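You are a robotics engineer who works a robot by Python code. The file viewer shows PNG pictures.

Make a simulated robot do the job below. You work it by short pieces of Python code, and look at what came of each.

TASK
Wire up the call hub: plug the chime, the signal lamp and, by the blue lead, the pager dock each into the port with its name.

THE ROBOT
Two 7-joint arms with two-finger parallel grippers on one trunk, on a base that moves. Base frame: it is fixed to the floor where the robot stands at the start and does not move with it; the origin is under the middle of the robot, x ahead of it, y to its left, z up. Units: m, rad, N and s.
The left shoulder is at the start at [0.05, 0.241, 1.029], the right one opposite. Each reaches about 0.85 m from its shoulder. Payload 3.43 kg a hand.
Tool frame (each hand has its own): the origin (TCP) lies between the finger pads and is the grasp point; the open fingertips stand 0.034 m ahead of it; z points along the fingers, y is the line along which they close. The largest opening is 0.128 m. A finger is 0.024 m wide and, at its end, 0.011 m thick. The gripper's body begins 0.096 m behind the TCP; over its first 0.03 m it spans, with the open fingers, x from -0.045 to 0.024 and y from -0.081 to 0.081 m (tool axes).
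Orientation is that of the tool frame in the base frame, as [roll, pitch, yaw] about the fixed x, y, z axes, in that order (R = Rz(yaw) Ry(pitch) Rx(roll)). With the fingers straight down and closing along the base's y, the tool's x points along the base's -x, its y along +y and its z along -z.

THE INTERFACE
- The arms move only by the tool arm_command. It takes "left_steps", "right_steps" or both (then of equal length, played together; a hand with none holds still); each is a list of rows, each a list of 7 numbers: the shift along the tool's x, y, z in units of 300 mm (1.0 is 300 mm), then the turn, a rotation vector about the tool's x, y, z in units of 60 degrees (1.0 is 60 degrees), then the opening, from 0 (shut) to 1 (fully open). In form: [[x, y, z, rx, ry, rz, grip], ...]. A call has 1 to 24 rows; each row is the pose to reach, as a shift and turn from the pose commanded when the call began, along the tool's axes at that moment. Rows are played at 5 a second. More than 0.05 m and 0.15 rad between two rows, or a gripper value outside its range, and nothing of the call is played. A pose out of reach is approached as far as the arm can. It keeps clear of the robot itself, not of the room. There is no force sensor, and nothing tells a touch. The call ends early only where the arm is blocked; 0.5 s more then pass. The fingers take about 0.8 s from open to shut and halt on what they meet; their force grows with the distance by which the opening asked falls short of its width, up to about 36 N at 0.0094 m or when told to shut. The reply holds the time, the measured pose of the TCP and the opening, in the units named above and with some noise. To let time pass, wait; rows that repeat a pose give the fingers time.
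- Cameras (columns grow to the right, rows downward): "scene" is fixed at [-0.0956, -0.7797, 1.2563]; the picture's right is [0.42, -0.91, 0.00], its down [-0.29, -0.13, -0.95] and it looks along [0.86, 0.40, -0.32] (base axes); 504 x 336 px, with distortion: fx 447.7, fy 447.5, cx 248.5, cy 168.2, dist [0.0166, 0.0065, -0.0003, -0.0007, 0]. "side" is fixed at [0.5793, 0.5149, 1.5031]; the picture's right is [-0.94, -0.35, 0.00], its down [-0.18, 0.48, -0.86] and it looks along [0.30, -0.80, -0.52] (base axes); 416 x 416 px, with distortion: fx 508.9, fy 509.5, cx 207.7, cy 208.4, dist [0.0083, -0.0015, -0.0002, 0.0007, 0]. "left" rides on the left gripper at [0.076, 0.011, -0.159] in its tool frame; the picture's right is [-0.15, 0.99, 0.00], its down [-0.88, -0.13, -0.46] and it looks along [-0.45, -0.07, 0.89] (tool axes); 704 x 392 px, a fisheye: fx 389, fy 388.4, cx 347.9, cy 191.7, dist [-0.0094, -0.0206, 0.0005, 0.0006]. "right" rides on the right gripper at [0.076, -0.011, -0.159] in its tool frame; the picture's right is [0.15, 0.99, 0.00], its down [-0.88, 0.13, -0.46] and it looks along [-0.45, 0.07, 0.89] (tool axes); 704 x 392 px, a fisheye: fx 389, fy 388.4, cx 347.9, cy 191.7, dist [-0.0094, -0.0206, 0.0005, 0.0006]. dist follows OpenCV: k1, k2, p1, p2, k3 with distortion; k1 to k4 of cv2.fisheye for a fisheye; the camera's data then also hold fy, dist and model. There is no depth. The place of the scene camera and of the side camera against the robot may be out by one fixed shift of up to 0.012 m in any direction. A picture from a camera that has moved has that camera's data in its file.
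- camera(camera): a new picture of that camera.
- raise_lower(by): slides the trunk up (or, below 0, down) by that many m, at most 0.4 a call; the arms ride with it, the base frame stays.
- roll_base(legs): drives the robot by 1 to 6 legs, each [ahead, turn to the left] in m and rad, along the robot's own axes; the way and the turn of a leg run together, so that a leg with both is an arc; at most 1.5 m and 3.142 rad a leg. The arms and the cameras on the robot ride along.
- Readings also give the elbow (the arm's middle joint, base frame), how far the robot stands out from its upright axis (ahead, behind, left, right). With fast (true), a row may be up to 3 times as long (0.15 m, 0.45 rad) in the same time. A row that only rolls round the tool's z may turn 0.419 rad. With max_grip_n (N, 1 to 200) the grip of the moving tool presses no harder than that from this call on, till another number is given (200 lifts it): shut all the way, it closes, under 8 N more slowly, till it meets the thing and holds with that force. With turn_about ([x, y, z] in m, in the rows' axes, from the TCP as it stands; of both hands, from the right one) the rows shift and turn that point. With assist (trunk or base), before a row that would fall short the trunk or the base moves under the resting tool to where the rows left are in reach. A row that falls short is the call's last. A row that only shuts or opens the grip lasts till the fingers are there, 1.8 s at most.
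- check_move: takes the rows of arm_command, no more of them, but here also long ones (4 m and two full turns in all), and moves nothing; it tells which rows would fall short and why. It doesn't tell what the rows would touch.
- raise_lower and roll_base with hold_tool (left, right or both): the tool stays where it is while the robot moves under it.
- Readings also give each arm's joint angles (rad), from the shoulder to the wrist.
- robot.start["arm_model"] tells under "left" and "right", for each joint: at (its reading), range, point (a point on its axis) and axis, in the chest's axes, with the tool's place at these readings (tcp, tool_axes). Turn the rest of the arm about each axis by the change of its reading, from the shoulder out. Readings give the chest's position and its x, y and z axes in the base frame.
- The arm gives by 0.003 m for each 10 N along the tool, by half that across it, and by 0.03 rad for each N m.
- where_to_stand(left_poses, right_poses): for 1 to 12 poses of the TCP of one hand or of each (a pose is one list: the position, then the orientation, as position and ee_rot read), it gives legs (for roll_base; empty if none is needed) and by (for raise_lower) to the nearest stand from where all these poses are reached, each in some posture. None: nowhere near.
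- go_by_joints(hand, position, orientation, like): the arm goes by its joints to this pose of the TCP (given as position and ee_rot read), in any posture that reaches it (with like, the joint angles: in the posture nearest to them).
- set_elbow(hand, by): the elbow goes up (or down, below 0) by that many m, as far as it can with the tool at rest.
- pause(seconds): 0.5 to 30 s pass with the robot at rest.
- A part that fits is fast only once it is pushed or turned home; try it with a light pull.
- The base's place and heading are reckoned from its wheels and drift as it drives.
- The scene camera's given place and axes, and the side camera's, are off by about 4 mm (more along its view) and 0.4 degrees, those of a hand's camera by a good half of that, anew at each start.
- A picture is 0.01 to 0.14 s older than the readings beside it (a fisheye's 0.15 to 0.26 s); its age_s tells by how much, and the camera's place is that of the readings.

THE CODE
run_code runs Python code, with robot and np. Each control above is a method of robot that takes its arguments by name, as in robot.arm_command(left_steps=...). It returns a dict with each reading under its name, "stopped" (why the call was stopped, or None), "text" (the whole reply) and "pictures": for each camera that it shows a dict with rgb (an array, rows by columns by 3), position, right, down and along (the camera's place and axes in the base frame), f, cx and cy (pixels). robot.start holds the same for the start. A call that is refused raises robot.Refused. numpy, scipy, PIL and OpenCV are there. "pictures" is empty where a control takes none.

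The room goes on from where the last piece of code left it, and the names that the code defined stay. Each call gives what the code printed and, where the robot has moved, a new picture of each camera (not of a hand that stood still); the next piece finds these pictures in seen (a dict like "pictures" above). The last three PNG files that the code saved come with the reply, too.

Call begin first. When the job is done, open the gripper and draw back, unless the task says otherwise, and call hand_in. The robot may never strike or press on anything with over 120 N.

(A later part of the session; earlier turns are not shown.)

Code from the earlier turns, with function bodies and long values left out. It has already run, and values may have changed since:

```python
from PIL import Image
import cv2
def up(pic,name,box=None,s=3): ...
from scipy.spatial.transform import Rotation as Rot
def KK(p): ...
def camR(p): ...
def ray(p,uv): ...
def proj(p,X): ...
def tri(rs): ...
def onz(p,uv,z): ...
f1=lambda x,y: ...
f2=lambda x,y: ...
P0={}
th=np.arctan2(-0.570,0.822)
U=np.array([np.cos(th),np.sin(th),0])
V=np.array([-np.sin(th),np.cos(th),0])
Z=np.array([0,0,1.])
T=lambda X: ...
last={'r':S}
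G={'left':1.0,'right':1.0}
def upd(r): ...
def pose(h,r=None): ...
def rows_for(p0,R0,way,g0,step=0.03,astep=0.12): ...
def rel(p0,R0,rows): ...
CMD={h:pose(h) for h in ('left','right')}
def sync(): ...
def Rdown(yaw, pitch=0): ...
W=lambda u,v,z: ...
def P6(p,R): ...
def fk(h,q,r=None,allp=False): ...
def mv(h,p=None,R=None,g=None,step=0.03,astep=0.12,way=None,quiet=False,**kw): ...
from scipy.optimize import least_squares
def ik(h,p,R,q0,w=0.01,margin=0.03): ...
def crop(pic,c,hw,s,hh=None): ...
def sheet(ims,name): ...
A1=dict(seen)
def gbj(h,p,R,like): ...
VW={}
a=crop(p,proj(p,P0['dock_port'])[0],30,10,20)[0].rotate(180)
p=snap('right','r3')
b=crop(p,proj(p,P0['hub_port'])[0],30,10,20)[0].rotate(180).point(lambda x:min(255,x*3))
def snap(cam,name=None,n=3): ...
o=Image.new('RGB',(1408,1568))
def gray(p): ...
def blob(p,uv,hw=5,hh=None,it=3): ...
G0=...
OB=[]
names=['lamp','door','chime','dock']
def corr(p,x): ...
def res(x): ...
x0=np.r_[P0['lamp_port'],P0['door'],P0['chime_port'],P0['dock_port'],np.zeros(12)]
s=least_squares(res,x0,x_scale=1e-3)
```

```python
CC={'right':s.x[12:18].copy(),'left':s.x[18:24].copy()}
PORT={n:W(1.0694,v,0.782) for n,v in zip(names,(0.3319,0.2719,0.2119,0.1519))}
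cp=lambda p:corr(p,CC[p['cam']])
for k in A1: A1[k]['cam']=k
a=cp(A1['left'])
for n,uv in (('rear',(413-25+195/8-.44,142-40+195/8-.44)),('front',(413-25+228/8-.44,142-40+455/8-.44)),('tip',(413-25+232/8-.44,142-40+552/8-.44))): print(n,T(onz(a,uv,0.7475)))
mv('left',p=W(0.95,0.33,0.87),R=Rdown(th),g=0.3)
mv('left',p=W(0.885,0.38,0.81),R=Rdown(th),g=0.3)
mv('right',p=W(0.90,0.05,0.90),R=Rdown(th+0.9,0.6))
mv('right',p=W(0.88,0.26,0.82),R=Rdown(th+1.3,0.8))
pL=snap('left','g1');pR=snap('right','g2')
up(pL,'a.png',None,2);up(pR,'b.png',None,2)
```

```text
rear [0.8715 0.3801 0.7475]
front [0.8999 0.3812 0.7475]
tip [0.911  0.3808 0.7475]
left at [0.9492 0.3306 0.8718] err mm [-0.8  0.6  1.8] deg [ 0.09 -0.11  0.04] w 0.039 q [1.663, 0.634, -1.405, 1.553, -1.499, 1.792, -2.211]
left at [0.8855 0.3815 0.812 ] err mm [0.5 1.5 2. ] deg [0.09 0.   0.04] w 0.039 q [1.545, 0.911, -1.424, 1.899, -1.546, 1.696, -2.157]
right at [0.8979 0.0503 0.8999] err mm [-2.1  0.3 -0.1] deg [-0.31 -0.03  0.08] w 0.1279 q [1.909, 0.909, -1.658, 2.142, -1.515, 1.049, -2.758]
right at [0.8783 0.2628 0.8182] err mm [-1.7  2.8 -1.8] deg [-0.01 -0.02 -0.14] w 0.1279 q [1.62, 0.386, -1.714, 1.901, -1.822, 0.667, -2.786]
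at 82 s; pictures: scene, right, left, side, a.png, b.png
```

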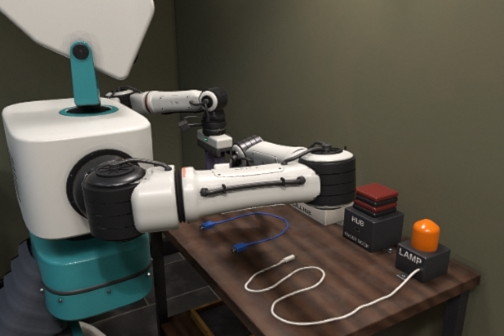

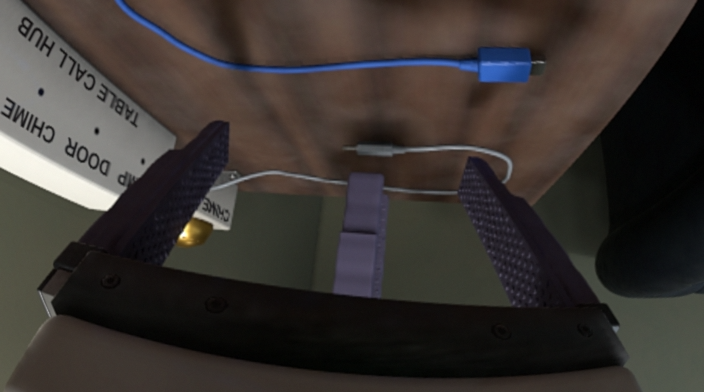

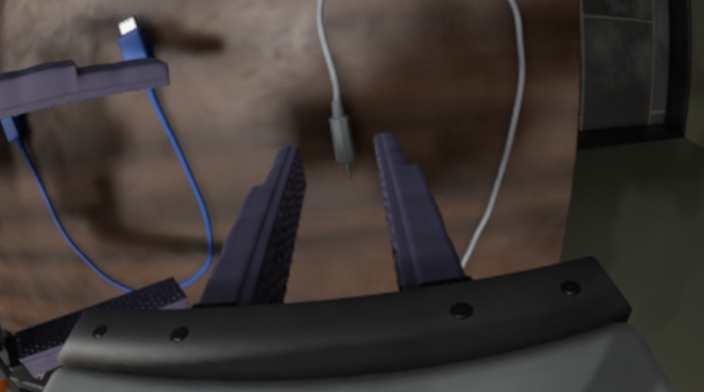

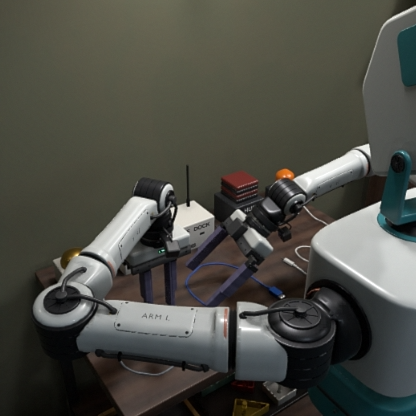

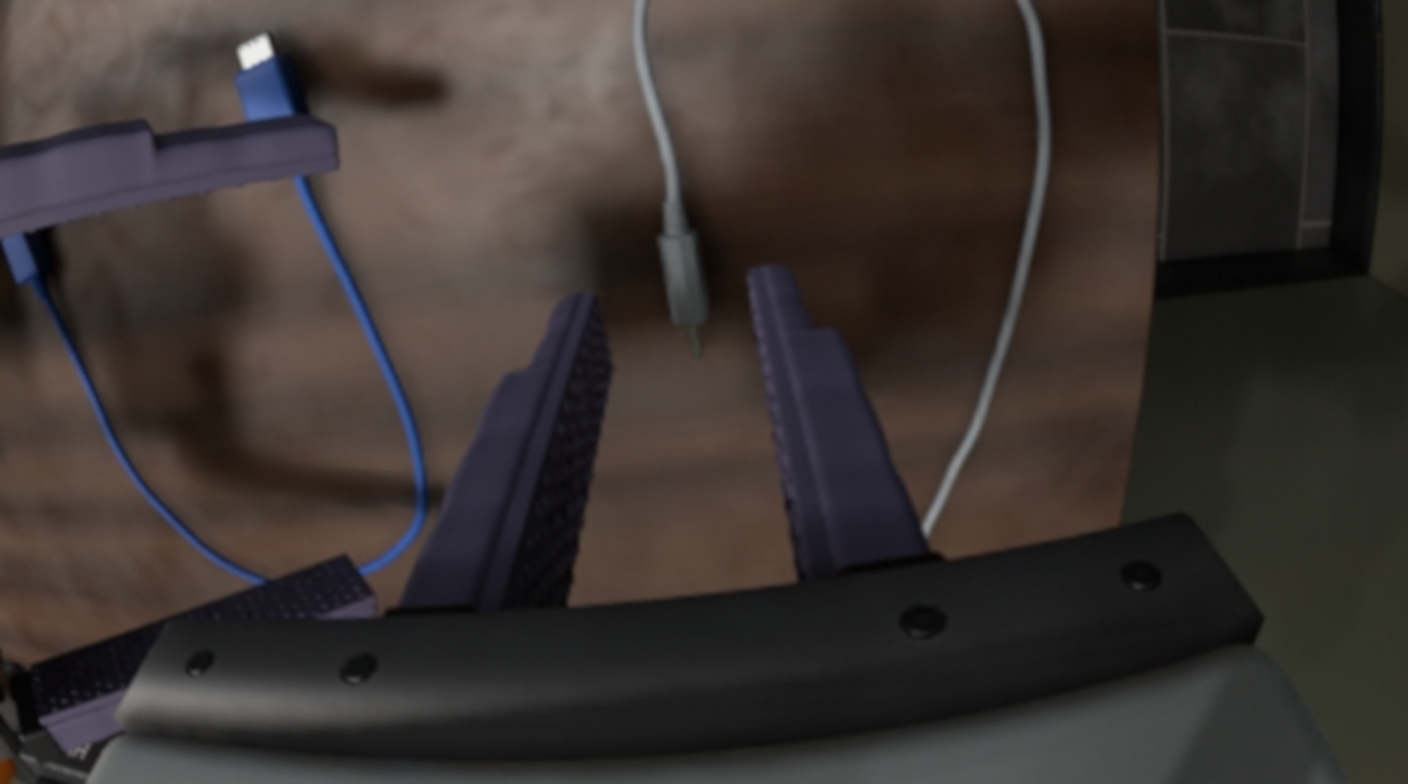

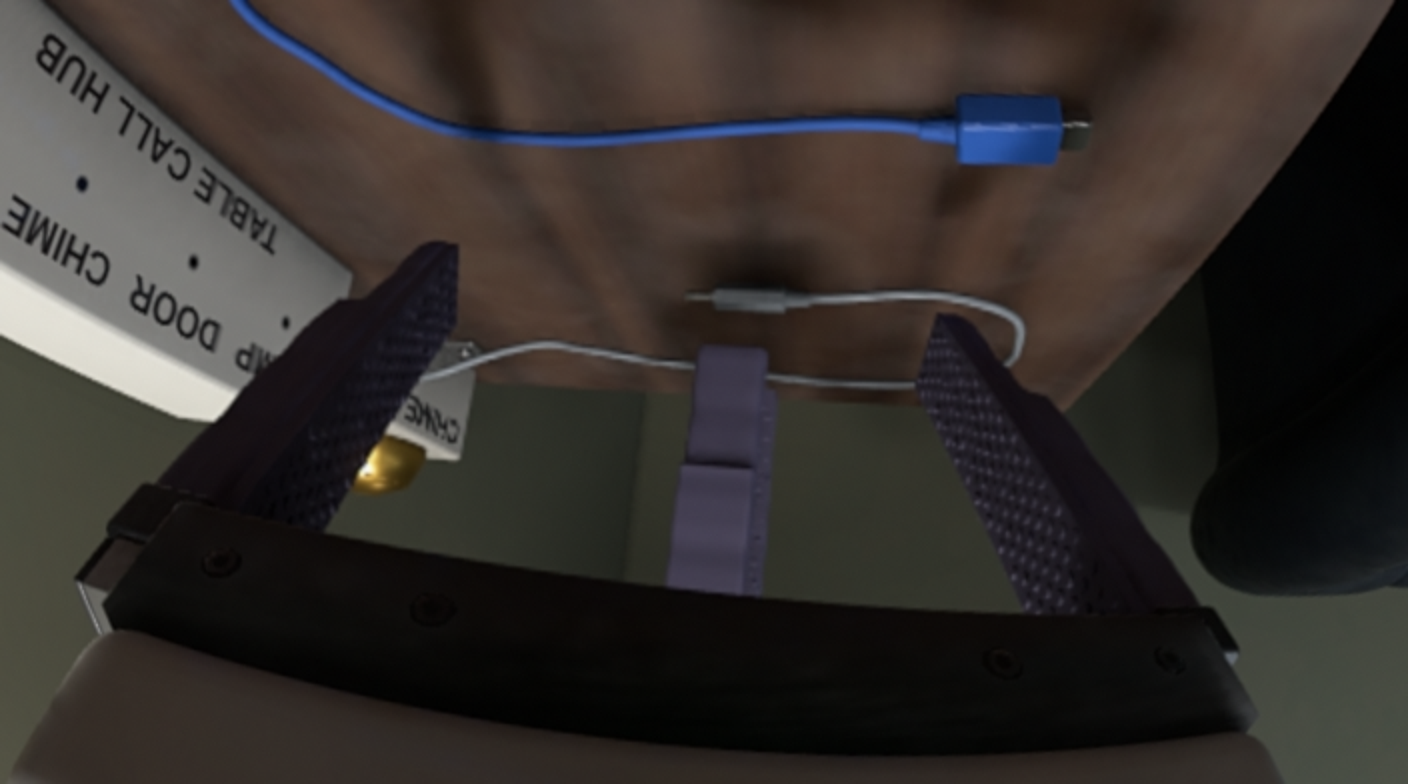

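```python
from PIL import ImageDraw
def zoom(p,c,hw,s,hh=None,gain=1.0,gamma=1.0,marks=None,lines=None,tick=10):
    hh=hh or hw;x0,y0=int(round(c[0]))-hw,int(round(c[1]))-hh
    src=p['f32'] if 'f32' in p else p['rgb'].astype(np.float32)
    M=np.array([[1/s,0,x0],[0,1/s,y0]],np.float32)
    w=cv2.warpAffine(src,M,(2*hw*s,2*hh*s),flags=cv2.INTER_CUBIC|cv2.WARP_INVERSE_MAP)
    w=255*np.clip(w*gain/255,0,1)**gamma
    im=Image.fromarray(w.astype(np.uint8));d=ImageDraw.Draw(im)
    for x in range(-(-x0//tick)*tick,x0+2*hw,tick): d.line([((x-x0)*s,0),((x-x0)*s,8)],fill='yellow');d.text(((x-x0)*s+2,8),str(x),fill='yellow')
    for y in range(-(-y0//tick)*tick,y0+2*hh,tick): d.line([(0,(y-y0)*s),(8,(y-y0)*s)],fill='yellow');d.text((10,(y-y0)*s-5),str(y),fill='yellow')
    if marks is not None:
        for m in np.atleast_2d(marks):
            X,Y=(m[0]-x0)*s,(m[1]-y0)*s;d.line([(X-5,Y),(X+5,Y)],fill='red');d.line([(X,Y-5),(X,Y+5)],fill='red')
    for L in (lines or []):
        d.line([((m[0]-x0)*s,(m[1]-y0)*s) for m in L],fill='lime')
    print('origin',x0,y0,'scale',s,'width',im.width)
    return im
tp=lambda p,h,pts:np.atleast_2d(pts)@p[h+'_R'].T+p[h+'_p']
corners=lambda w:np.array([[x,y,0.034] for x in(-.012,.012) for y in(-w/2,w/2,-w/2-.011,w/2+.011)])
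sheet([zoom(pL,(340,150),70,5,50,1.5,marks=proj(cp(pL),tp(pL,'left',corners(0.039)))),zoom(pR,(370,170),70,5,50,1.5,marks=proj(cp(pR),tp(pR,'left',corners(0.039))))],'a.png')
```

```text
origin 270 100 scale 5 width 700
origin 300 120 scale 5 width 700
at 82 s; pictures: a.png
```

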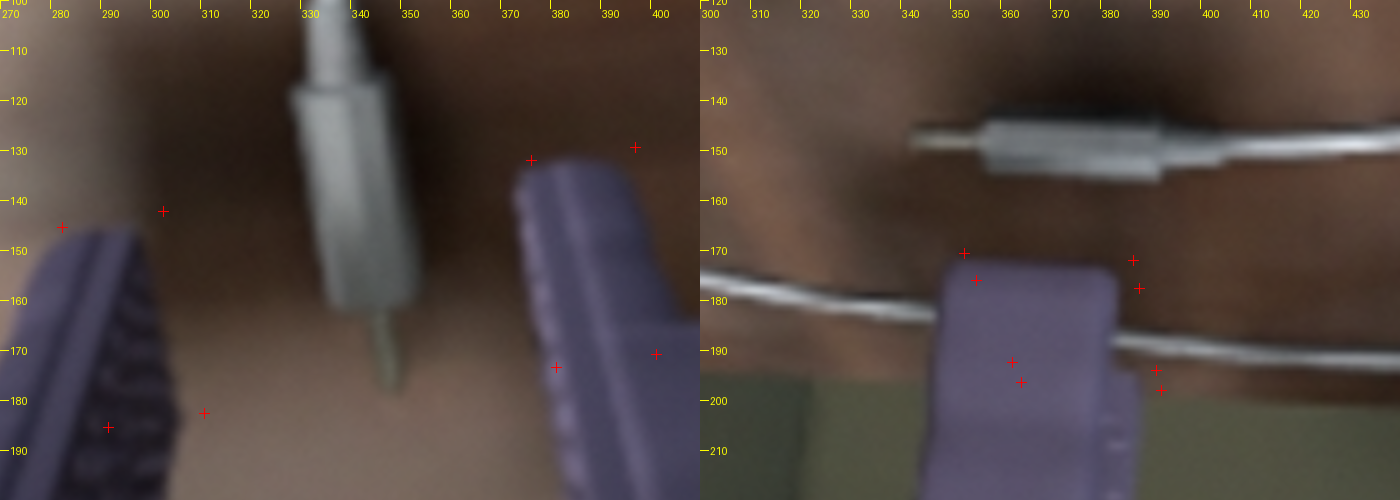

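```python
VW['l4']['cam']='left'
sheet([zoom(VW['l2'],(222,175),25,7,30,2.5),zoom(VW['l2'],(465,145),25,7,30,2.5),zoom(VW['r6'],(222,140),25,7,30,2),zoom(VW['r6'],(468,175),25,7,30,2)],'a.png')
```

```text
origin 197 145 scale 7 width 350
origin 440 115 scale 7 width 350
origin 197 110 scale 7 width 350
origin 443 145 scale 7 width 350
at 82 s; pictures: a.png
```

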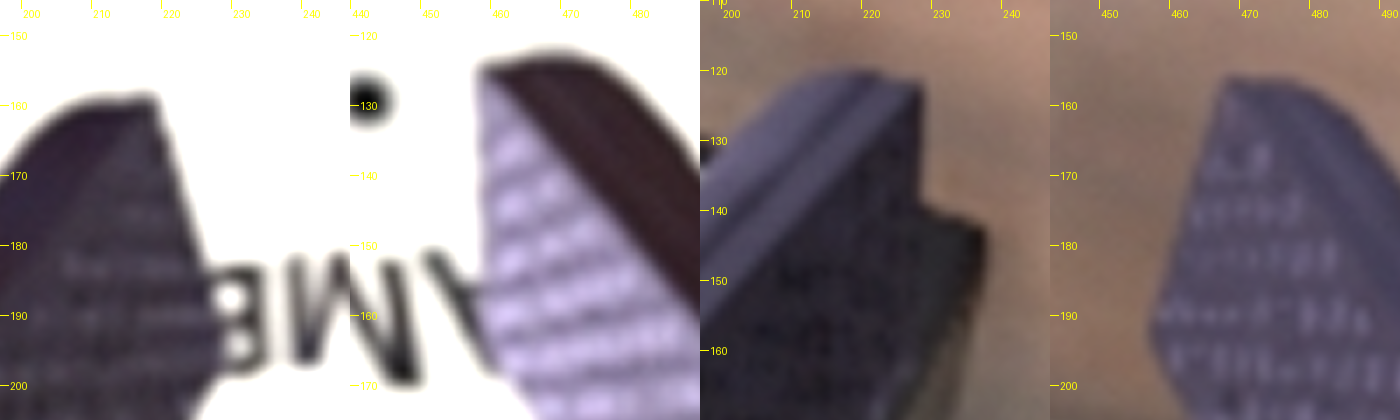

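```python
FO=[('l2',[.0113,-.064,.034],(219.2,158.6)),('l2',[-.0113,-.064,.034],(230,196)),('l2',[.0113,.064,.034],(458.2,124.3)),('l2',[-.0113,.064,.034],(459.3,163.5)),
('r6',[.0113,-.064,.034],(228.8,121.5)),('r6',[.0113,.064,.034],(467.8,156)),('r6',[-.0113,.064,.034],(457.3,194))]
def corr2(p,x):
    q=corr(p,x[:6]);q['position']=q['position']+x[6:9];return q
def res(x):
    X=dict(zip(names,x[:12].reshape(4,3)));cc={'r':np.r_[x[12:18],0,0,0],'l':x[18:27]};out=[]
    for k,n,c in OB: out+=list((proj(corr2(VW[k],cc[k[0]]),X[n])[0]-c)/0.9)
    for k,t,c in FO:
        p=VW[k];out+=list((proj(corr(p,cc[k[0]]),tp(p,p['cam'],t))[0]-c)/0.7)
    # left fingers seen from the right camera
    for t,c in (([.012,-.0295,.034],(383,173.5)),([-.012,-.0295,.034],(348.8,171.8))):
        out+=[(proj(corr2(pR,cc['r']),tp(pR,'left',t)+cc['l'][6:9])[0]-c)[0]/1.0]
    for c in cc.values(): out+=list(c[:3]/0.002)+list(c[3:6]/0.004)+list(c[6:]/0.003)
    return np.array(out)
s=least_squares(res,np.r_[s.x[:24],0,0,0],x_scale=1e-3)
for n,X in zip(names,s.x[:12].reshape(4,3)): print(n,T(X))
print(s.x[12:18],s.x[18:24],T(s.x[24:27]));print(s.fun.round(1))
CC={'right':np.r_[s.x[12:18],0,0,0],'left':s.x[18:27].copy()};OFF={'right':np.zeros(3),'left':s.x[24:27].copy()}
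cp=lambda p:corr2(p,CC[p['cam']])
for n,a,b in (('tip',(348.3,178),(342.5,148)),('front',(344.5,158.5),(357,149.5)),('rear',(338,116.5),(392,150.5))):
    X,e=tri([ray(cp(pL),a),ray(cp(pR),b)]);print(n,T(X),e,T(X-OFF['left']))
```

```text
lamp [1.0711 0.3319 0.7799]
door [1.07   0.272  0.7802]
chime [1.0701 0.2123 0.7803]
dock [1.0702 0.1523 0.7802]
[-0.0011 -0.0022  0.0017 -0.0019 -0.0026 -0.0024] [ 0.006  -0.0038  0.0018 -0.0028 -0.0011  0.0022] [ 0.0013 -0.0026 -0.0016]
[-0.2  0.  -0.1 -0.1 -0.8  0.1  1.4  0.6  2.   0.6  1.2  0.3 -0.6  0.1 -0.4  0.2 -0.2  0.  -2.5 -0.2 -2.1  0.1 -1.9  0.2 -2.5  0.2  0.3 -1.1  0.3
 -1.3  0.1 -1.5 -0.5  0.3  0.2  0.4 -0.2  0.4  2.5  0.3  2.2  0.5 -0.4  1.3 -1.4  0.8 -1.8  0.5 -1.   0.3 -0.4 -0.2 -0.2 -0.4 -0.  -0.5  0.6 -0.6
  0.6 -0.9  0.9 -1.   0.6 -0.4  0.4  1.1  0.9  0.9  0.9 -0.   1.2 -1.6 -1.   0.4 -0.3  0.7  1.9  2.  -1.1  0.1 -1.2 -2.   1.2  1.4 -0.5 -1.1  0.9
 -0.5 -0.6 -0.6  0.   0.   0.   3.  -1.9  0.9 -0.7 -0.3  0.5 -0.1 -1.  -0.5]
tip [0.9136 0.3811 0.7463] [0.0006 0.0006] [0.9123 0.3837 0.7479]
front [0.9007 0.3808 0.7471] [0.0014 0.0014] [0.8994 0.3834 0.7487]
rear [0.8731 0.3811 0.747 ] [0.0008 0.0008] [0.8718 0.3837 0.7486]
at 82 s; pictures: none, as the robot has not moved
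```

```python
def fine(h,p,R,g=None,it=3,tol=0.0004,atol=0.003,quiet=False):
    p=np.array(p,float)
    for i in range(it):
        pm,Rm=pose(h);dp=p-pm;dR=R@Rm.T
        if i>0 and np.linalg.norm(dp)<tol and Rot.from_matrix(dR).magnitude()<atol: break
        pc,Rc=CMD[h]
        mv(h,p=pc+dp,R=dR@Rc,g=g,step=0.015,quiet=True)
    pm,Rm=pose(h)
    if not quiet: print(h,'fine',T(pm),'err',(T(pm-p)*1000).round(2),np.degrees(T(Rot.from_matrix(Rm@R.T).as_rotvec())).round(2),'cmd-meas',(T(CMD[h][0]-pm)*1000).round(1),'w',last['r'][h+'_gripper_width'])
fine('left',W(0.882,0.3835,0.795),Rdown(th),g=0.22)
fine('left',W(0.882,0.3835,0.783),Rdown(th))
pL=snap('left');pR=snap('right')
sheet([zoom(pL,(340,150),70,5,50,1.8),zoom(pR,(370,150),70,5,50,1.8)],'a.png')
```

```text
left fine [0.8827 0.382  0.7944] err [ 0.68 -1.54 -0.6 ] [ 0.21  0.17 -0.02] cmd-meas [-0.4 -0.2 -1.2] w 0.0278
left fine [0.8815 0.3831 0.7837] err [-0.48 -0.4   0.7 ] [ 0.15  0.23 -0.48] cmd-meas [-0.9 -0.2 -2. ] w 0.0278
origin 270 100 scale 5 width 700
origin 300 100 scale 5 width 700
at 87 s; pictures: scene, left, side, a.png
```

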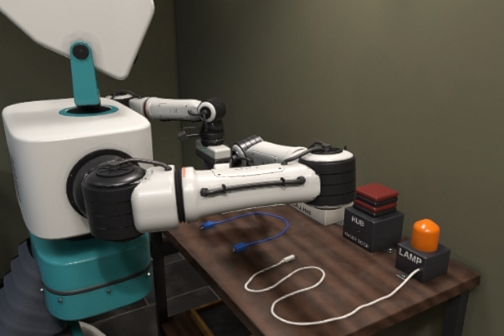

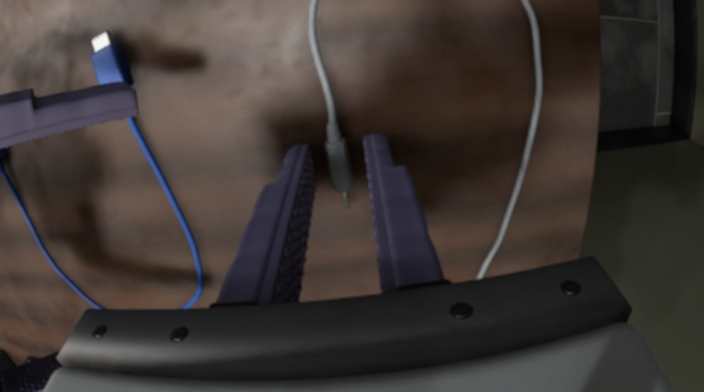

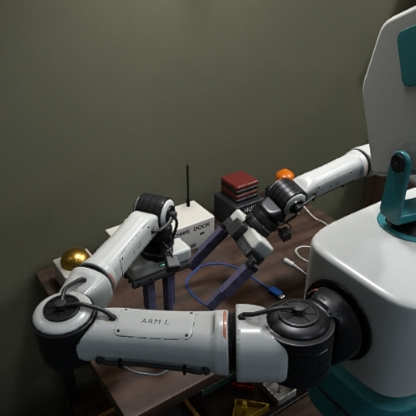

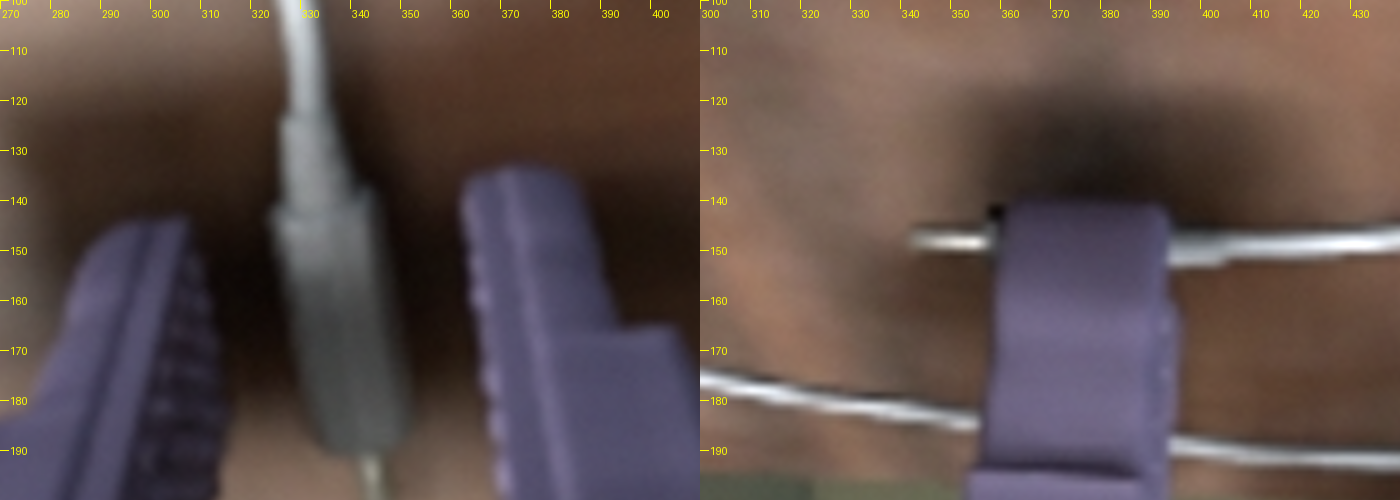

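```python
def nudge(h,d,rv=None,g=None,rep=1,pr=True):
    pc,Rc=CMD[h];R=Rc if rv is None else Rot.from_rotvec(W(*rv)).as_matrix()@Rc
    g=G[h] if g is None else g
    r=mv(h,way=[(pc+W(*d),R,g)]*rep,quiet=True,step=0.01)
    pm,Rm=pose(h)
    if pr: print(h,'meas',(T(pm)*1000).round(1),'cmd-meas',(T(CMD[h][0]-pm)*1000).round(1),'rot',np.degrees(T(Rot.from_matrix(Rm@Rdown(th).T).as_rotvec())).round(2),'w',r[h+'_gripper_width'],'chest',r['chest position'][2])
    return r
for i in range(10):
    nudge('left',(0,0,-0.001))
    if (CMD['left'][0]-pose('left')[0])[2]<-0.0042: break
pL=snap('left');pR=snap('right')
sheet([zoom(pL,(340,160),70,5,50,1.8),zoom(pR,(370,150),70,5,50,1.8)],'a.png')
```

```text
left meas [882.7 383.3 781.9] cmd-meas [-2.1 -0.4 -1.2] rot [ 0.21  0.23 -0.48] w 0.0278 chest 1.0111
left meas [881.7 382.8 780.7] cmd-meas [-1.2  0.1 -1. ] rot [ 0.21  0.23 -0.48] w 0.0278 chest 1.0111
left meas [880.1 381.5 779.9] cmd-meas [ 0.5  1.4 -1.2] rot [ 0.21  0.23 -0.48] w 0.0278 chest 1.0111
left meas [879.8 382.5 777. ] cmd-meas [0.8 0.4 0.7] rot [ 0.21  0.23 -0.48] w 0.0278 chest 1.0111
left meas [878.6 382.6 776.7] cmd-meas [2.  0.3 0. ] rot [ 0.21  0.23 -0.48] w 0.0278 chest 1.0111
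left meas [880.7 383.  775.6] cmd-meas [-0.1 -0.1  0.1] rot [ 0.21  0.23 -0.48] w 0.0278 chest 1.0111
left meas [879.7 383.3 775.7] cmd-meas [ 0.9 -0.4 -1. ] rot [ 0.21  0.23 -0.48] w 0.0278 chest 1.0111
left meas [880.4 382.4 774.1] cmd-meas [ 0.2  0.5 -0.4] rot [ 0.21  0.23 -0.48] w 0.0278 chest 1.0111
left meas [880.2 382.2 773.9] cmd-meas [ 0.4  0.7 -1.2] rot [ 0.21  0.11 -0.48] w 0.0277 chest 1.0111
left meas [880.1 382.4 773.8] cmd-meas [ 0.5  0.6 -2.1] rot [ 0.09 -0.   -0.42] w 0.0277 chest 1.0112
origin 270 110 scale 5 width 700
origin 300 100 scale 5 width 700
at 93 s; pictures: scene, left, side, a.png
```

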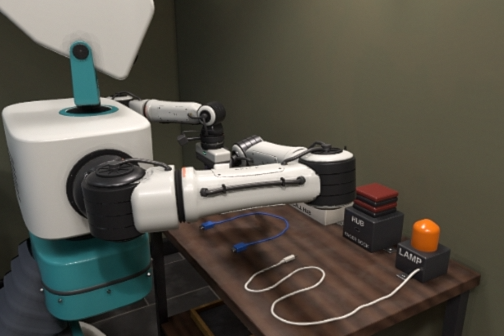

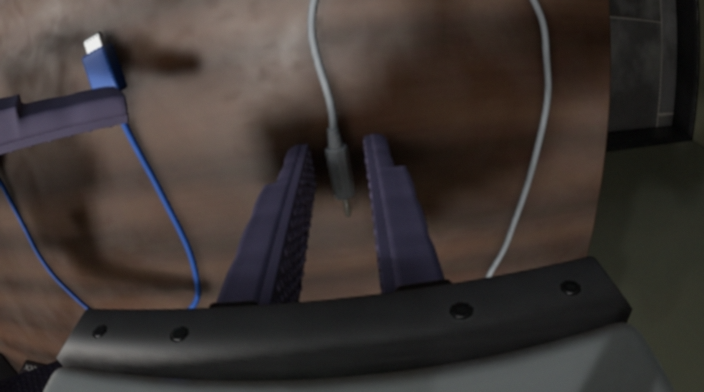

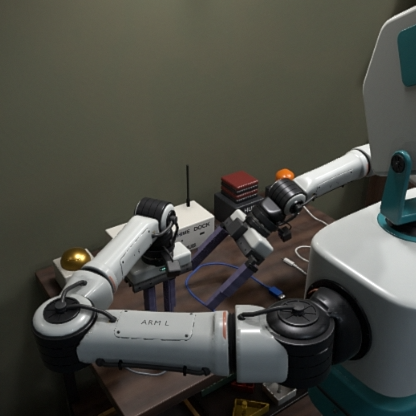

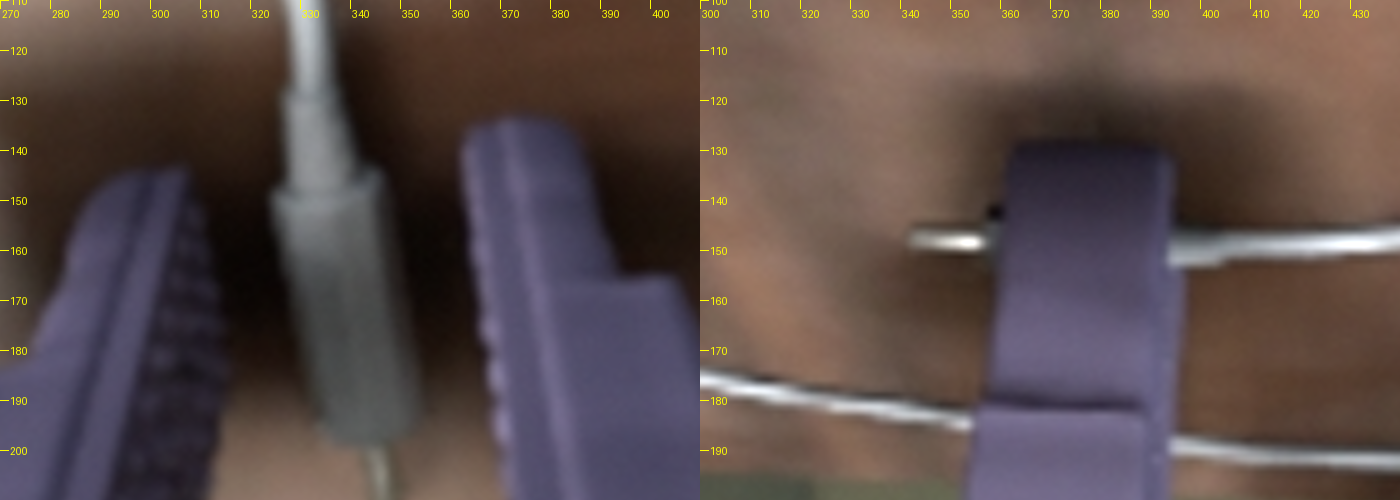

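```python
nudge('left',(0,0,0.0028))
nudge('left',(0,0,0),g=0.11,rep=3)
nudge('left',(0,0,0),g=0.0,rep=5)
pL0=snap('left')
mv('left',p=CMD['left'][0]+W(0,0,0.04),step=0.01)
pL=snap('left','h1');pR=snap('right','h2')
sheet([zoom(pL,(340,175),50,7,60,1.8),zoom(pR,(370,190),50,7,60,1.8)],'a.png')
```

```text
left meas [881.  383.3 774.9] cmd-meas [-0.5 -0.3 -0.4] rot [ 0.09  0.17 -0.36] w 0.0278 chest 1.011
left meas [881.2 383.2 775.1] cmd-meas [-0.6 -0.3 -0.6] rot [ 0.09  0.17 -0.36] w 0.0138 chest 1.0111
left meas [881.2 383.2 775. ] cmd-meas [-0.6 -0.3 -0.5] rot [ 0.09  0.17 -0.36] w 0.0105 chest 1.0111
left at [0.8798 0.3828 0.815 ] err mm [-0.8 -0.2  0.5] deg [-0.15  0.06 -0.12] w 0.0105 q [1.56, 0.922, -1.424, 1.915, -1.529, 1.707, -2.161]
origin 290 115 scale 7 width 700
origin 320 130 scale 7 width 700
at 100 s; pictures: scene, left, side, a.png
```

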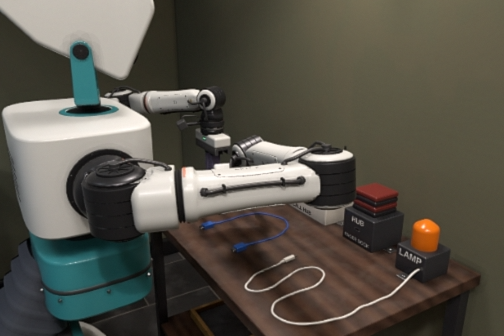

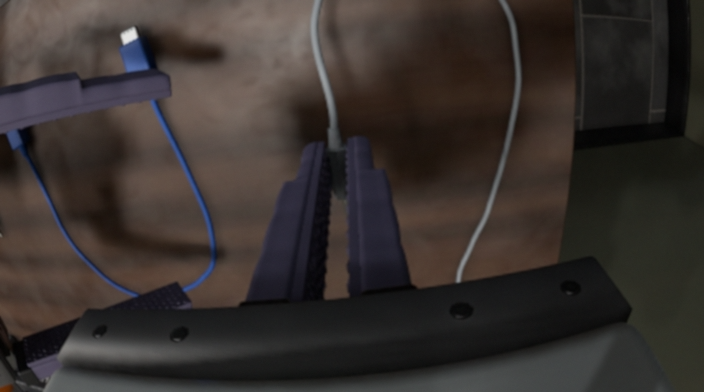

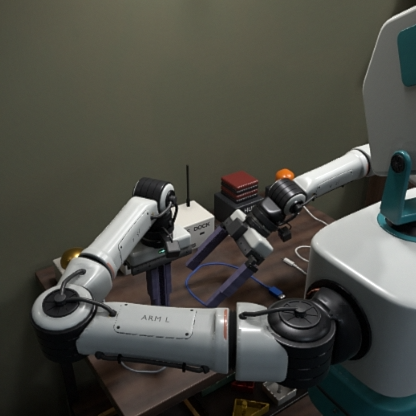

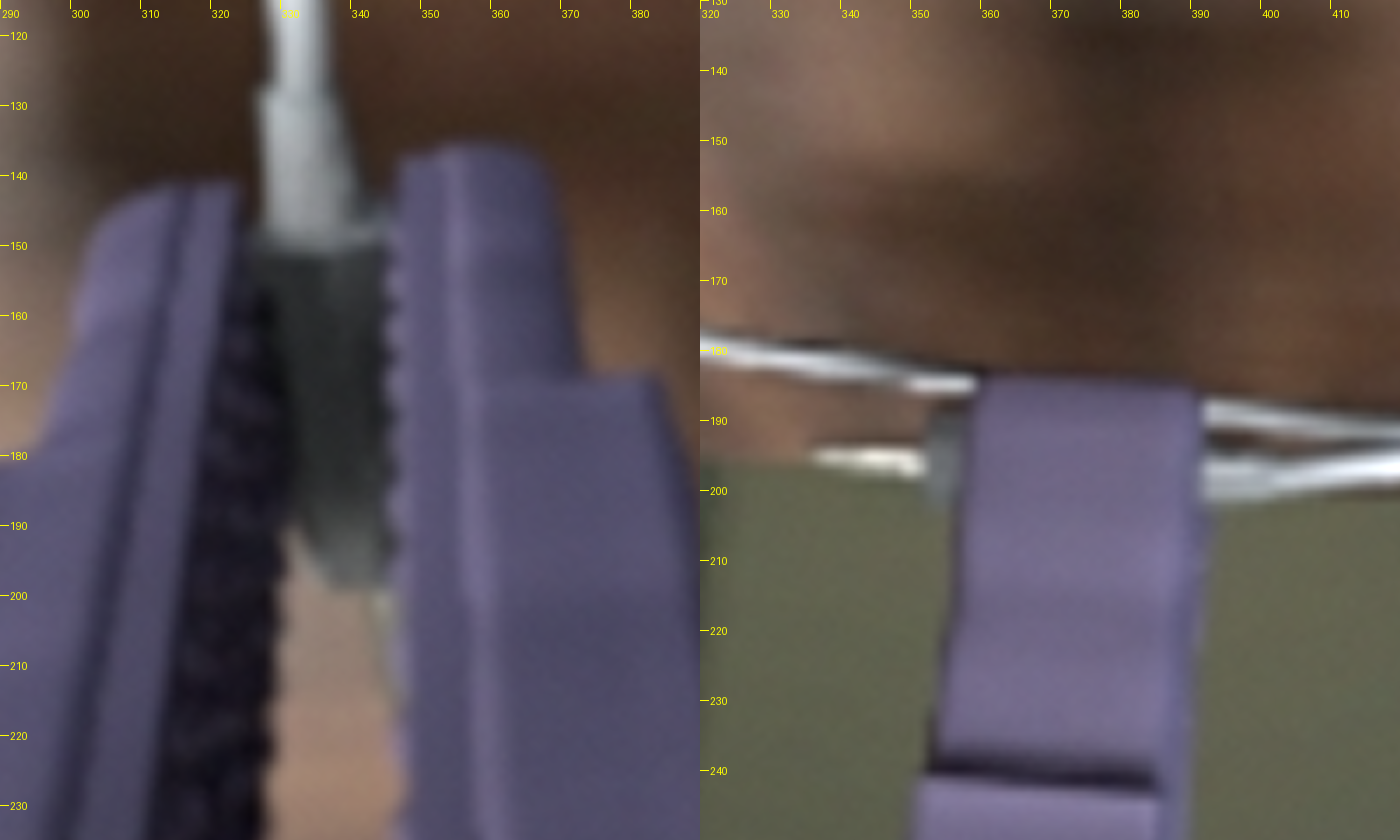

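```python
PORT={n:X.copy() for n,X in zip(names,s.x[:12].reshape(4,3))}
mv('right',p=W(0.90,0.04,0.86),R=Rdown(th+0.9,0.9),g=0.7)
mv('left',p=W(0.94,0.26,0.825),step=0.015)
mv('left',p=W(1.0688-0.032-0.010,0.2149,0.8088),R=Rdown(th),step=0.015)
mv('right',p=W(0.985,0.10,0.81),R=Rdown(th+0.9,0.95),step=0.02)
def look(port,hwl=40,hwr=40,name='a.png',gl=1.6,gr=1.6,s=8):
    global pL,pR
    pL=snap('left');pR=snap('right')
    a=proj(cp(pL),PORT[port])[0];b=proj(cp(pR),PORT[port])[0]
    sheet([zoom(pL,a+[0,-5],hwl,s,40,gl),zoom(pR,b+[12,0],hwr,s,40,gr)],name);print('port proj',a,b)
look('chime')
```

```text
right at [0.8991 0.0385 0.8598] err mm [-0.9 -1.5 -0.2] deg [-0.03 -0.14  0.12] w 0.0899 q [1.681, 1.152, -1.705, 2.314, -1.904, 0.661, -2.704]
left at [0.9388 0.2596 0.8254] err mm [-1.2 -0.4  0.4] deg [-0.03  0.06 -0.12] w 0.0105 q [1.602, 0.485, -1.454, 1.566, -1.543, 1.707, -2.072]
left at [1.0268 0.2149 0.8096] err mm [-0.  -0.   0.8] deg [-0.15  0.06 -0.07] w 0.0105 q [1.595, 0.173, -1.485, 0.995, -1.599, 1.658, -2.328]
right at [0.9857 0.1006 0.8098] err mm [ 0.7  0.6 -0.2] deg [-0.01  0.17 -0.07] w 0.0899 q [1.555, 0.826, -1.752, 1.967, -2.093, 0.504, -2.601]
origin 309 189 scale 8 width 640
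origin 314 139 scale 8 width 640
port proj [349.3961 233.5043] [341.8815 179.2088]
at 109 s; pictures: scene, right, left, side, a.png
```

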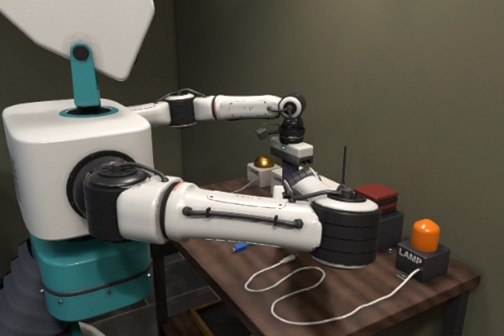

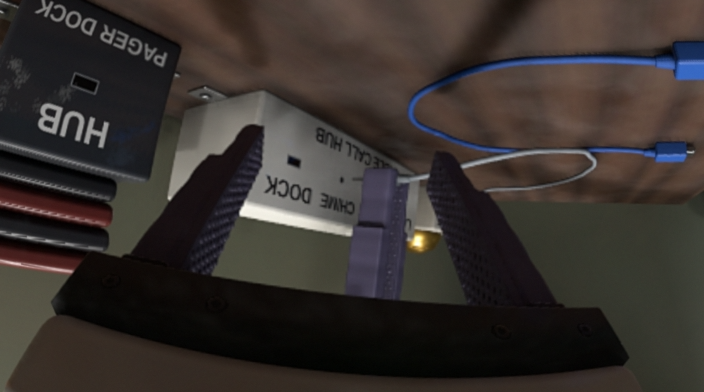

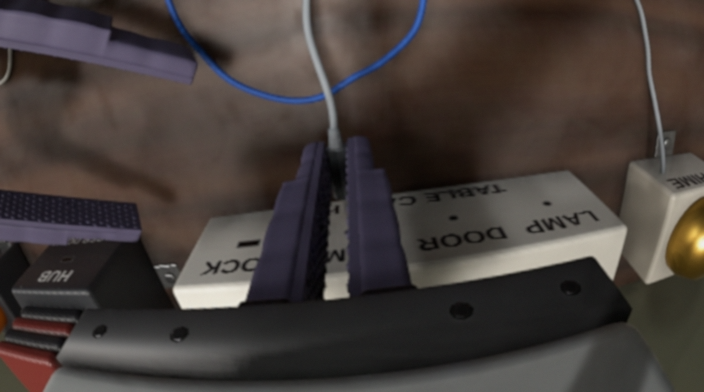

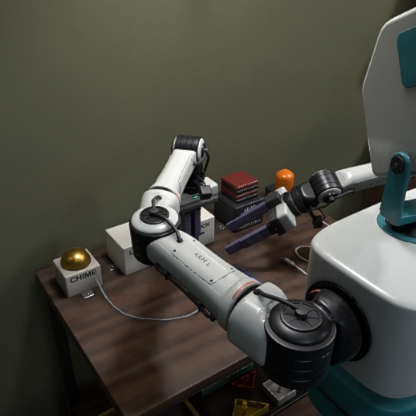

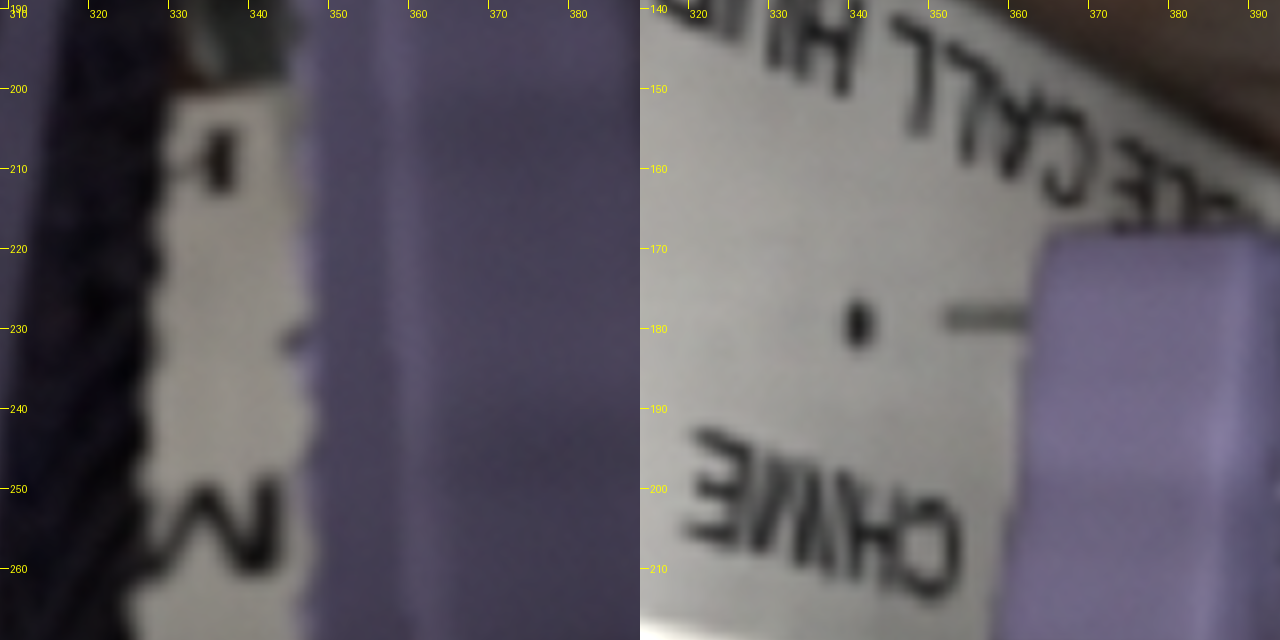

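```python
def local(p,ports,pr=True):
    q=cp(p);ob=[]
    for n in ports:
        uv=proj(q,PORT[n])[0]
        c=blob(p,uv,*((14,9) if (n=='dock' and p['cam']=='left') else (10,8) if n=='dock' else (5,5)),it=4);ob.append((PORT[n],c))
    def f(x):
        qq=corr(q,x);return np.r_[np.concatenate([(proj(qq,X)[0]-c)/0.15 for X,c in ob]),x[:3]/0.001,x[3:]/0.003]
    s_=least_squares(f,np.zeros(6),x_scale=1e-3)
    if pr: print(p['cam'],'fit',(s_.x*1000).round(1),'res px',(s_.fun[:2*len(ob)]*0.15).round(2))
    return corr(q,s_.x)
def tool_from_cam(p,q):
    c=corr(p,CC[p['cam']][:6]);h=p['cam']
    Rtc=p[h+'_R'].T@camR(c);ptc=p[h+'_R'].T@(c['position']-p[h+'_p'])
    R=camR(q)@Rtc.T;return q['position']-R@ptc,R
qL=local(pL,['dock','door','lamp']);qR=local(pR,['dock','chime'])
pt,Rt=tool_from_cam(pL,qL);print('tool',T(pt),np.degrees(T(Rot.from_matrix(Rt@Rdown(th).T).as_rotvec())))
print('port in left',proj(qL,PORT['chime']))
for t in ([.0113,0,.034],[.0085,0,.0295],[-.019,0,.0295],[-.032,0,.0295]): print(t,proj(qL,pt+Rt@t),proj(qR,pt+Rt@t))
print('port in tool',Rt.T@(PORT['chime']-pt))
print('approach line in right',proj(qR,[PORT['chime']-U*d for d in (0,0.01,0.02)]))
sheet([zoom(VW['h1'],(340,175),20,16,45,2.2),zoom(pR,(352,179),20,16,20,1.6)],'a.png')
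```

```text
left fit [ 0.9  0.6 -0.4 -1.9 -4.7  4.7] res px [-0.1   0.13  0.27 -0.45 -0.2   0.35]
right fit [-0.3 -0.6 -1.3 -0.8  1.9  1.1] res px [-0.12 -0.1   0.14  0.11]
tool [1.0285 0.2125 0.8089] [-0.2825 -0.0335 -0.4355]
port in left [[349.8771 231.6541]]
[0.0113, 0, 0.034] [[334.4697 141.6777]] [[399.708  172.5637]]
[0.0085, 0, 0.0295] [[335.0879 149.708 ]] [[395.8556 178.3756]]
[-0.019, 0, 0.0295] [[343.3273 196.4864]] [[364.8438 178.4708]]
[-0.032, 0, 0.0295] [[346.9178 216.7734]] [[351.1352 178.5312]]
port in tool [-0.0415  0.0003  0.0286]
approach line in right [[341.5242 179.6803]
 [351.621  179.6352]
 [362.0788 179.5943]]
origin 320 130 scale 16 width 640
origin 332 159 scale 16 width 640
at 109 s; pictures: a.png
```

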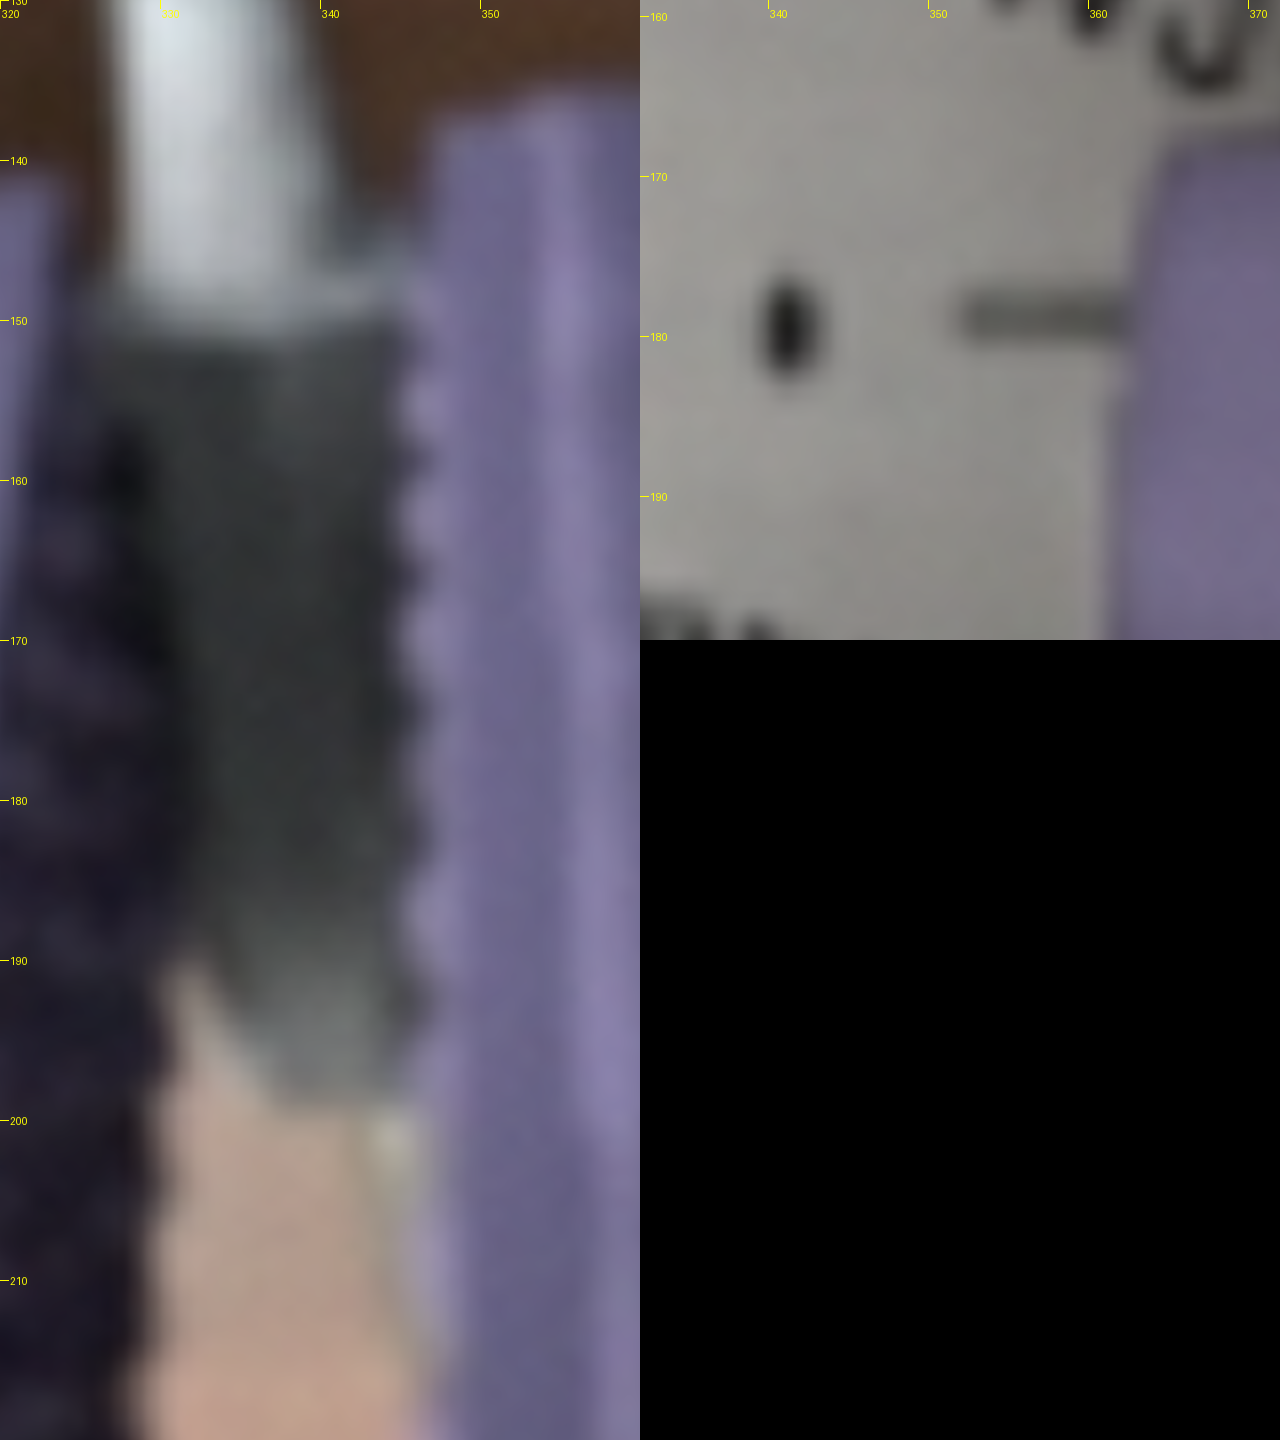

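```python
from scipy import ndimage as ndi
ya=-0.003;Uh=Rot.from_euler('z',ya).apply(U);Vh=Rot.from_euler('z',ya).apply(V)
C0=W(1.0703,0.2421,0.7802)
F3=lambda a,b:C0+np.multiply.outer(a,Vh)+np.multiply.outer(b,Z)   # face coords a (left +), b (up)
PORT={n:F3(a,0.0) for n,a in zip(names,(0.09,0.03,-0.03,-0.09))}
RES=0.00025;AA=np.arange(0.135,-0.30,-RES);BB=np.arange(0.044,-0.044,-RES)
GR=F3(*np.meshgrid(AA,BB)).reshape(-1,3)
def projf(p,X):
    c=(X-p['position'])@camR(p);r=np.hypot(c[:,0],c[:,1]);t=np.arctan2(r,c[:,2]);k=p['dist'];t2=t*t
    td=t*(1+k[0]*t2+k[1]*t2**2+k[2]*t2**3+k[3]*t2**4);return np.c_[p['f']*td*c[:,0]/r+p['cx'],p['fy']*td*c[:,1]/r+p['cy']]
def rect(q,img):
    uv=projf(q,GR).reshape(len(BB),len(AA),2).astype(np.float32);return cv2.remap(img,uv[...,0],uv[...,1],cv2.INTER_CUBIC,borderValue=0)
POLY={'right':[[(229,117),(233,162),(167,270),(70,250),(163,145),(208,117)],[(465,152),(486,155),(528,194),(604,305),(508,312),(454,193)],[(0,240),(90,248),(350,290),(704,300),(704,392),(0,392)]],
'left':[[(221,155),(234,197),(180,312),(85,305),(158,200),(204,155)],[(455,120),(477,118),(524,151),(613,250),(523,274),(455,165)],[(0,300),(350,295),(600,252),(704,252),(704,392),(0,392)]]}
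def openmask(p):
    m=np.ones((392,704),np.float32)
    for P in POLY[p['cam']]: cv2.fillPoly(m,[np.array(P,np.int32)],0)
    return m
def loc_ob(k):
    q=cp(VW[k]);ob=[(PORT[n],c) for kk,n,c in OB if kk==k]
    def f(x):
        qq=corr(q,x);return np.r_[np.concatenate([(proj(qq,X)[0]-c)/0.15 for X,c in ob]),x[:3]/0.001,x[3:]/0.003]
    return corr(q,least_squares(f,np.zeros(6),x_scale=1e-3).x)
refs=['r1','r2','r3','r5','l2','l3'];Q={k:loc_ob(k) for k in refs}
def norm_img(g,m):
    bg=cv2.GaussianBlur(g*m,(0,0),30)/np.maximum(cv2.GaussianBlur(m,(0,0),30),1e-3);return g/np.maximum(bg,1)
def composite():
    num=0;den=0
    for k in refs:
        p=VW[k];m=(rect(Q[k],openmask(p))>0.98).astype(np.float32);g=rect(Q[k],gray(p))
        face=np.zeros_like(m);face[(BB<0.037)&(BB>-0.038)]=1
        n=np.zeros_like(g)
        for sel in ((AA<0.124)&(AA>-0.124),(AA<-0.198)&(AA>-0.287)):
            mm=m*face*sel;n+=norm_img(g,mm)*mm
        d=np.linalg.norm(GR-Q[k]['position'],axis=1);cs=((GR-Q[k]['position'])@Uh)/d
        w=((cs/d)**4).reshape(m.shape)*(n>0)*(2 if k[0]=='r' else 1)
        num=num+n*w;den=den+w
    return np.where(den>0,num/np.maximum(den,1e-9),1).astype(np.float32)
TEX=composite()
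PATCH=[(a,0.022) for a in np.arange(-0.11,0.111,0.011)]+[(a,-0.025) for a in np.arange(-0.055,0.056,0.011)]+[(a,0) for a in (0.09,0.03,-0.03,-0.09)]+[(a,0.021) for a in (-0.23,-0.243,-0.256)]+[(a,-0.029) for a in np.arange(-0.275,-0.21,0.011)]
def match(q,p,mask=None,sr=14,thr=0.88,patches=None):
    g=rect(q,gray(p));m=None if mask is None else rect(q,mask);out=[];TB=cv2.GaussianBlur(TEX,(0,0),1.5)
    for a,b in (patches or PATCH):
        j=int(round((AA[0]-a)/RES));i=int(round((BB[0]-b)/RES));hw,hh=30,(30 if b<0.01 else 38)
        if b<-0.027: hh=24
        if m is not None and m[i-hh-4:i+hh+4,j-hw-4:j+hw+4].min()<0.95: continue
        t=TB[i-hh:i+hh,j-hw:j+hw];w=g[i-hh-sr:i+hh+sr,j-hw-sr:j+hw+sr]
        if w.min()<=0 and w.mean()<5: continue
        c=cv2.matchTemplate(w,t,cv2.TM_CCOEFF_NORMED);y,x=np.unravel_index(c.argmax(),c.shape)
        if c[y,x]<thr or min(x,y)==0 or max(x,y)==2*sr: continue
        dx=x-sr+0.5*(c[y,x-1]-c[y,x+1])/(c[y,x-1]-2*c[y,x]+c[y,x+1]);dy=y-sr+0.5*(c[y-1,x]-c[y+1,x])/(c[y-1,x]-2*c[y,x]+c[y+1,x])
        out.append((F3(AA[j],BB[i]),projf(q,F3(AA[j]-dx*RES,BB[i]-dy*RES)[None])[0],c[y,x]))
    return out
def register(p,q=None,mask=None,pr=True,thr=0.88,sr=16):
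    q0=cp(p);q=q or q0
    for it in range(2):
        ob=match(q,p,mask,sr=sr if it==0 else 8,thr=thr);X=np.array([o[0] for o in ob]);c=np.array([o[1] for o in ob])
        def f(x): return np.r_[((projf(corr(q0,x),X)-c)/0.15).ravel(),x[:3]/0.0012,x[3:]/0.003]
        s_=least_squares(f,np.zeros(6),x_scale=1e-3,loss='soft_l1');q=corr(q0,s_.x)
    e=(projf(q,X)-c)
    if pr: print(p['cam'],'n',len(ob),'corr',(s_.x*1000).round(1),'med res',np.median(np.abs(e),0).round(2),'max',np.abs(e).max(0).round(2))
    q['obs']=(X,c);return q
for it in range(3):
    for k in refs: Q[k]=register(VW[k],Q[k],openmask(VW[k]),pr=(it==2),thr=0.8)
    TEX=composite()
for n,a in zip(names,(0.09,0.03,-0.03,-0.09)):
    c=blob({'f32':TEX[...,None]},((AA[0]-a)/RES,BB[0]/RES),*((40,24) if n=='dock' else (18,18)));PORT[n]=F3(AA[0]-c[0]*RES,BB[0]-c[1]*RES);print(n,AA[0]-c[0]*RES,BB[0]-c[1]*RES)
Image.fromarray(np.clip(TEX*160,0,255).astype(np.uint8)).save('a.png')
```

```text
right n 23 corr [-0.6 -0.7 -0.  -1.5  1.1  1.7] med res [0.02 0.03] max [0.19 0.18]
right n 33 corr [ 0.2  0.3 -1.5 -1.   1.1  0.2] med res [0.02 0.03] max [0.15 0.14]
right n 41 corr [-0.6 -0.6  0.2 -2.4  0.8  0.8] med res [0.03 0.04] max [0.22 0.31]
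right n 36 corr [-0.2 -1.2  0.1 -1.1  0.7 -0.8] med res [0.03 0.03] max [0.15 0.12]
left n 33 corr [-0.5  0.2 -1.8  0.7  2.3  0.8] med res [0.03 0.03] max [0.23 0.24]
left n 32 corr [-0.5 -0.6 -1.  -0.   2.8  1.8] med res [0.05 0.05] max [0.21 0.28]
lamp 0.08993017928352406 5.916115055332183e-05
door 0.030014674137080866 2.7695709038939864e-05
chime -0.02999108760851779 2.1636856491480394e-06
dock -0.0899628325083181 3.0560828533303386e-05
at 109 s; pictures: a.png
```

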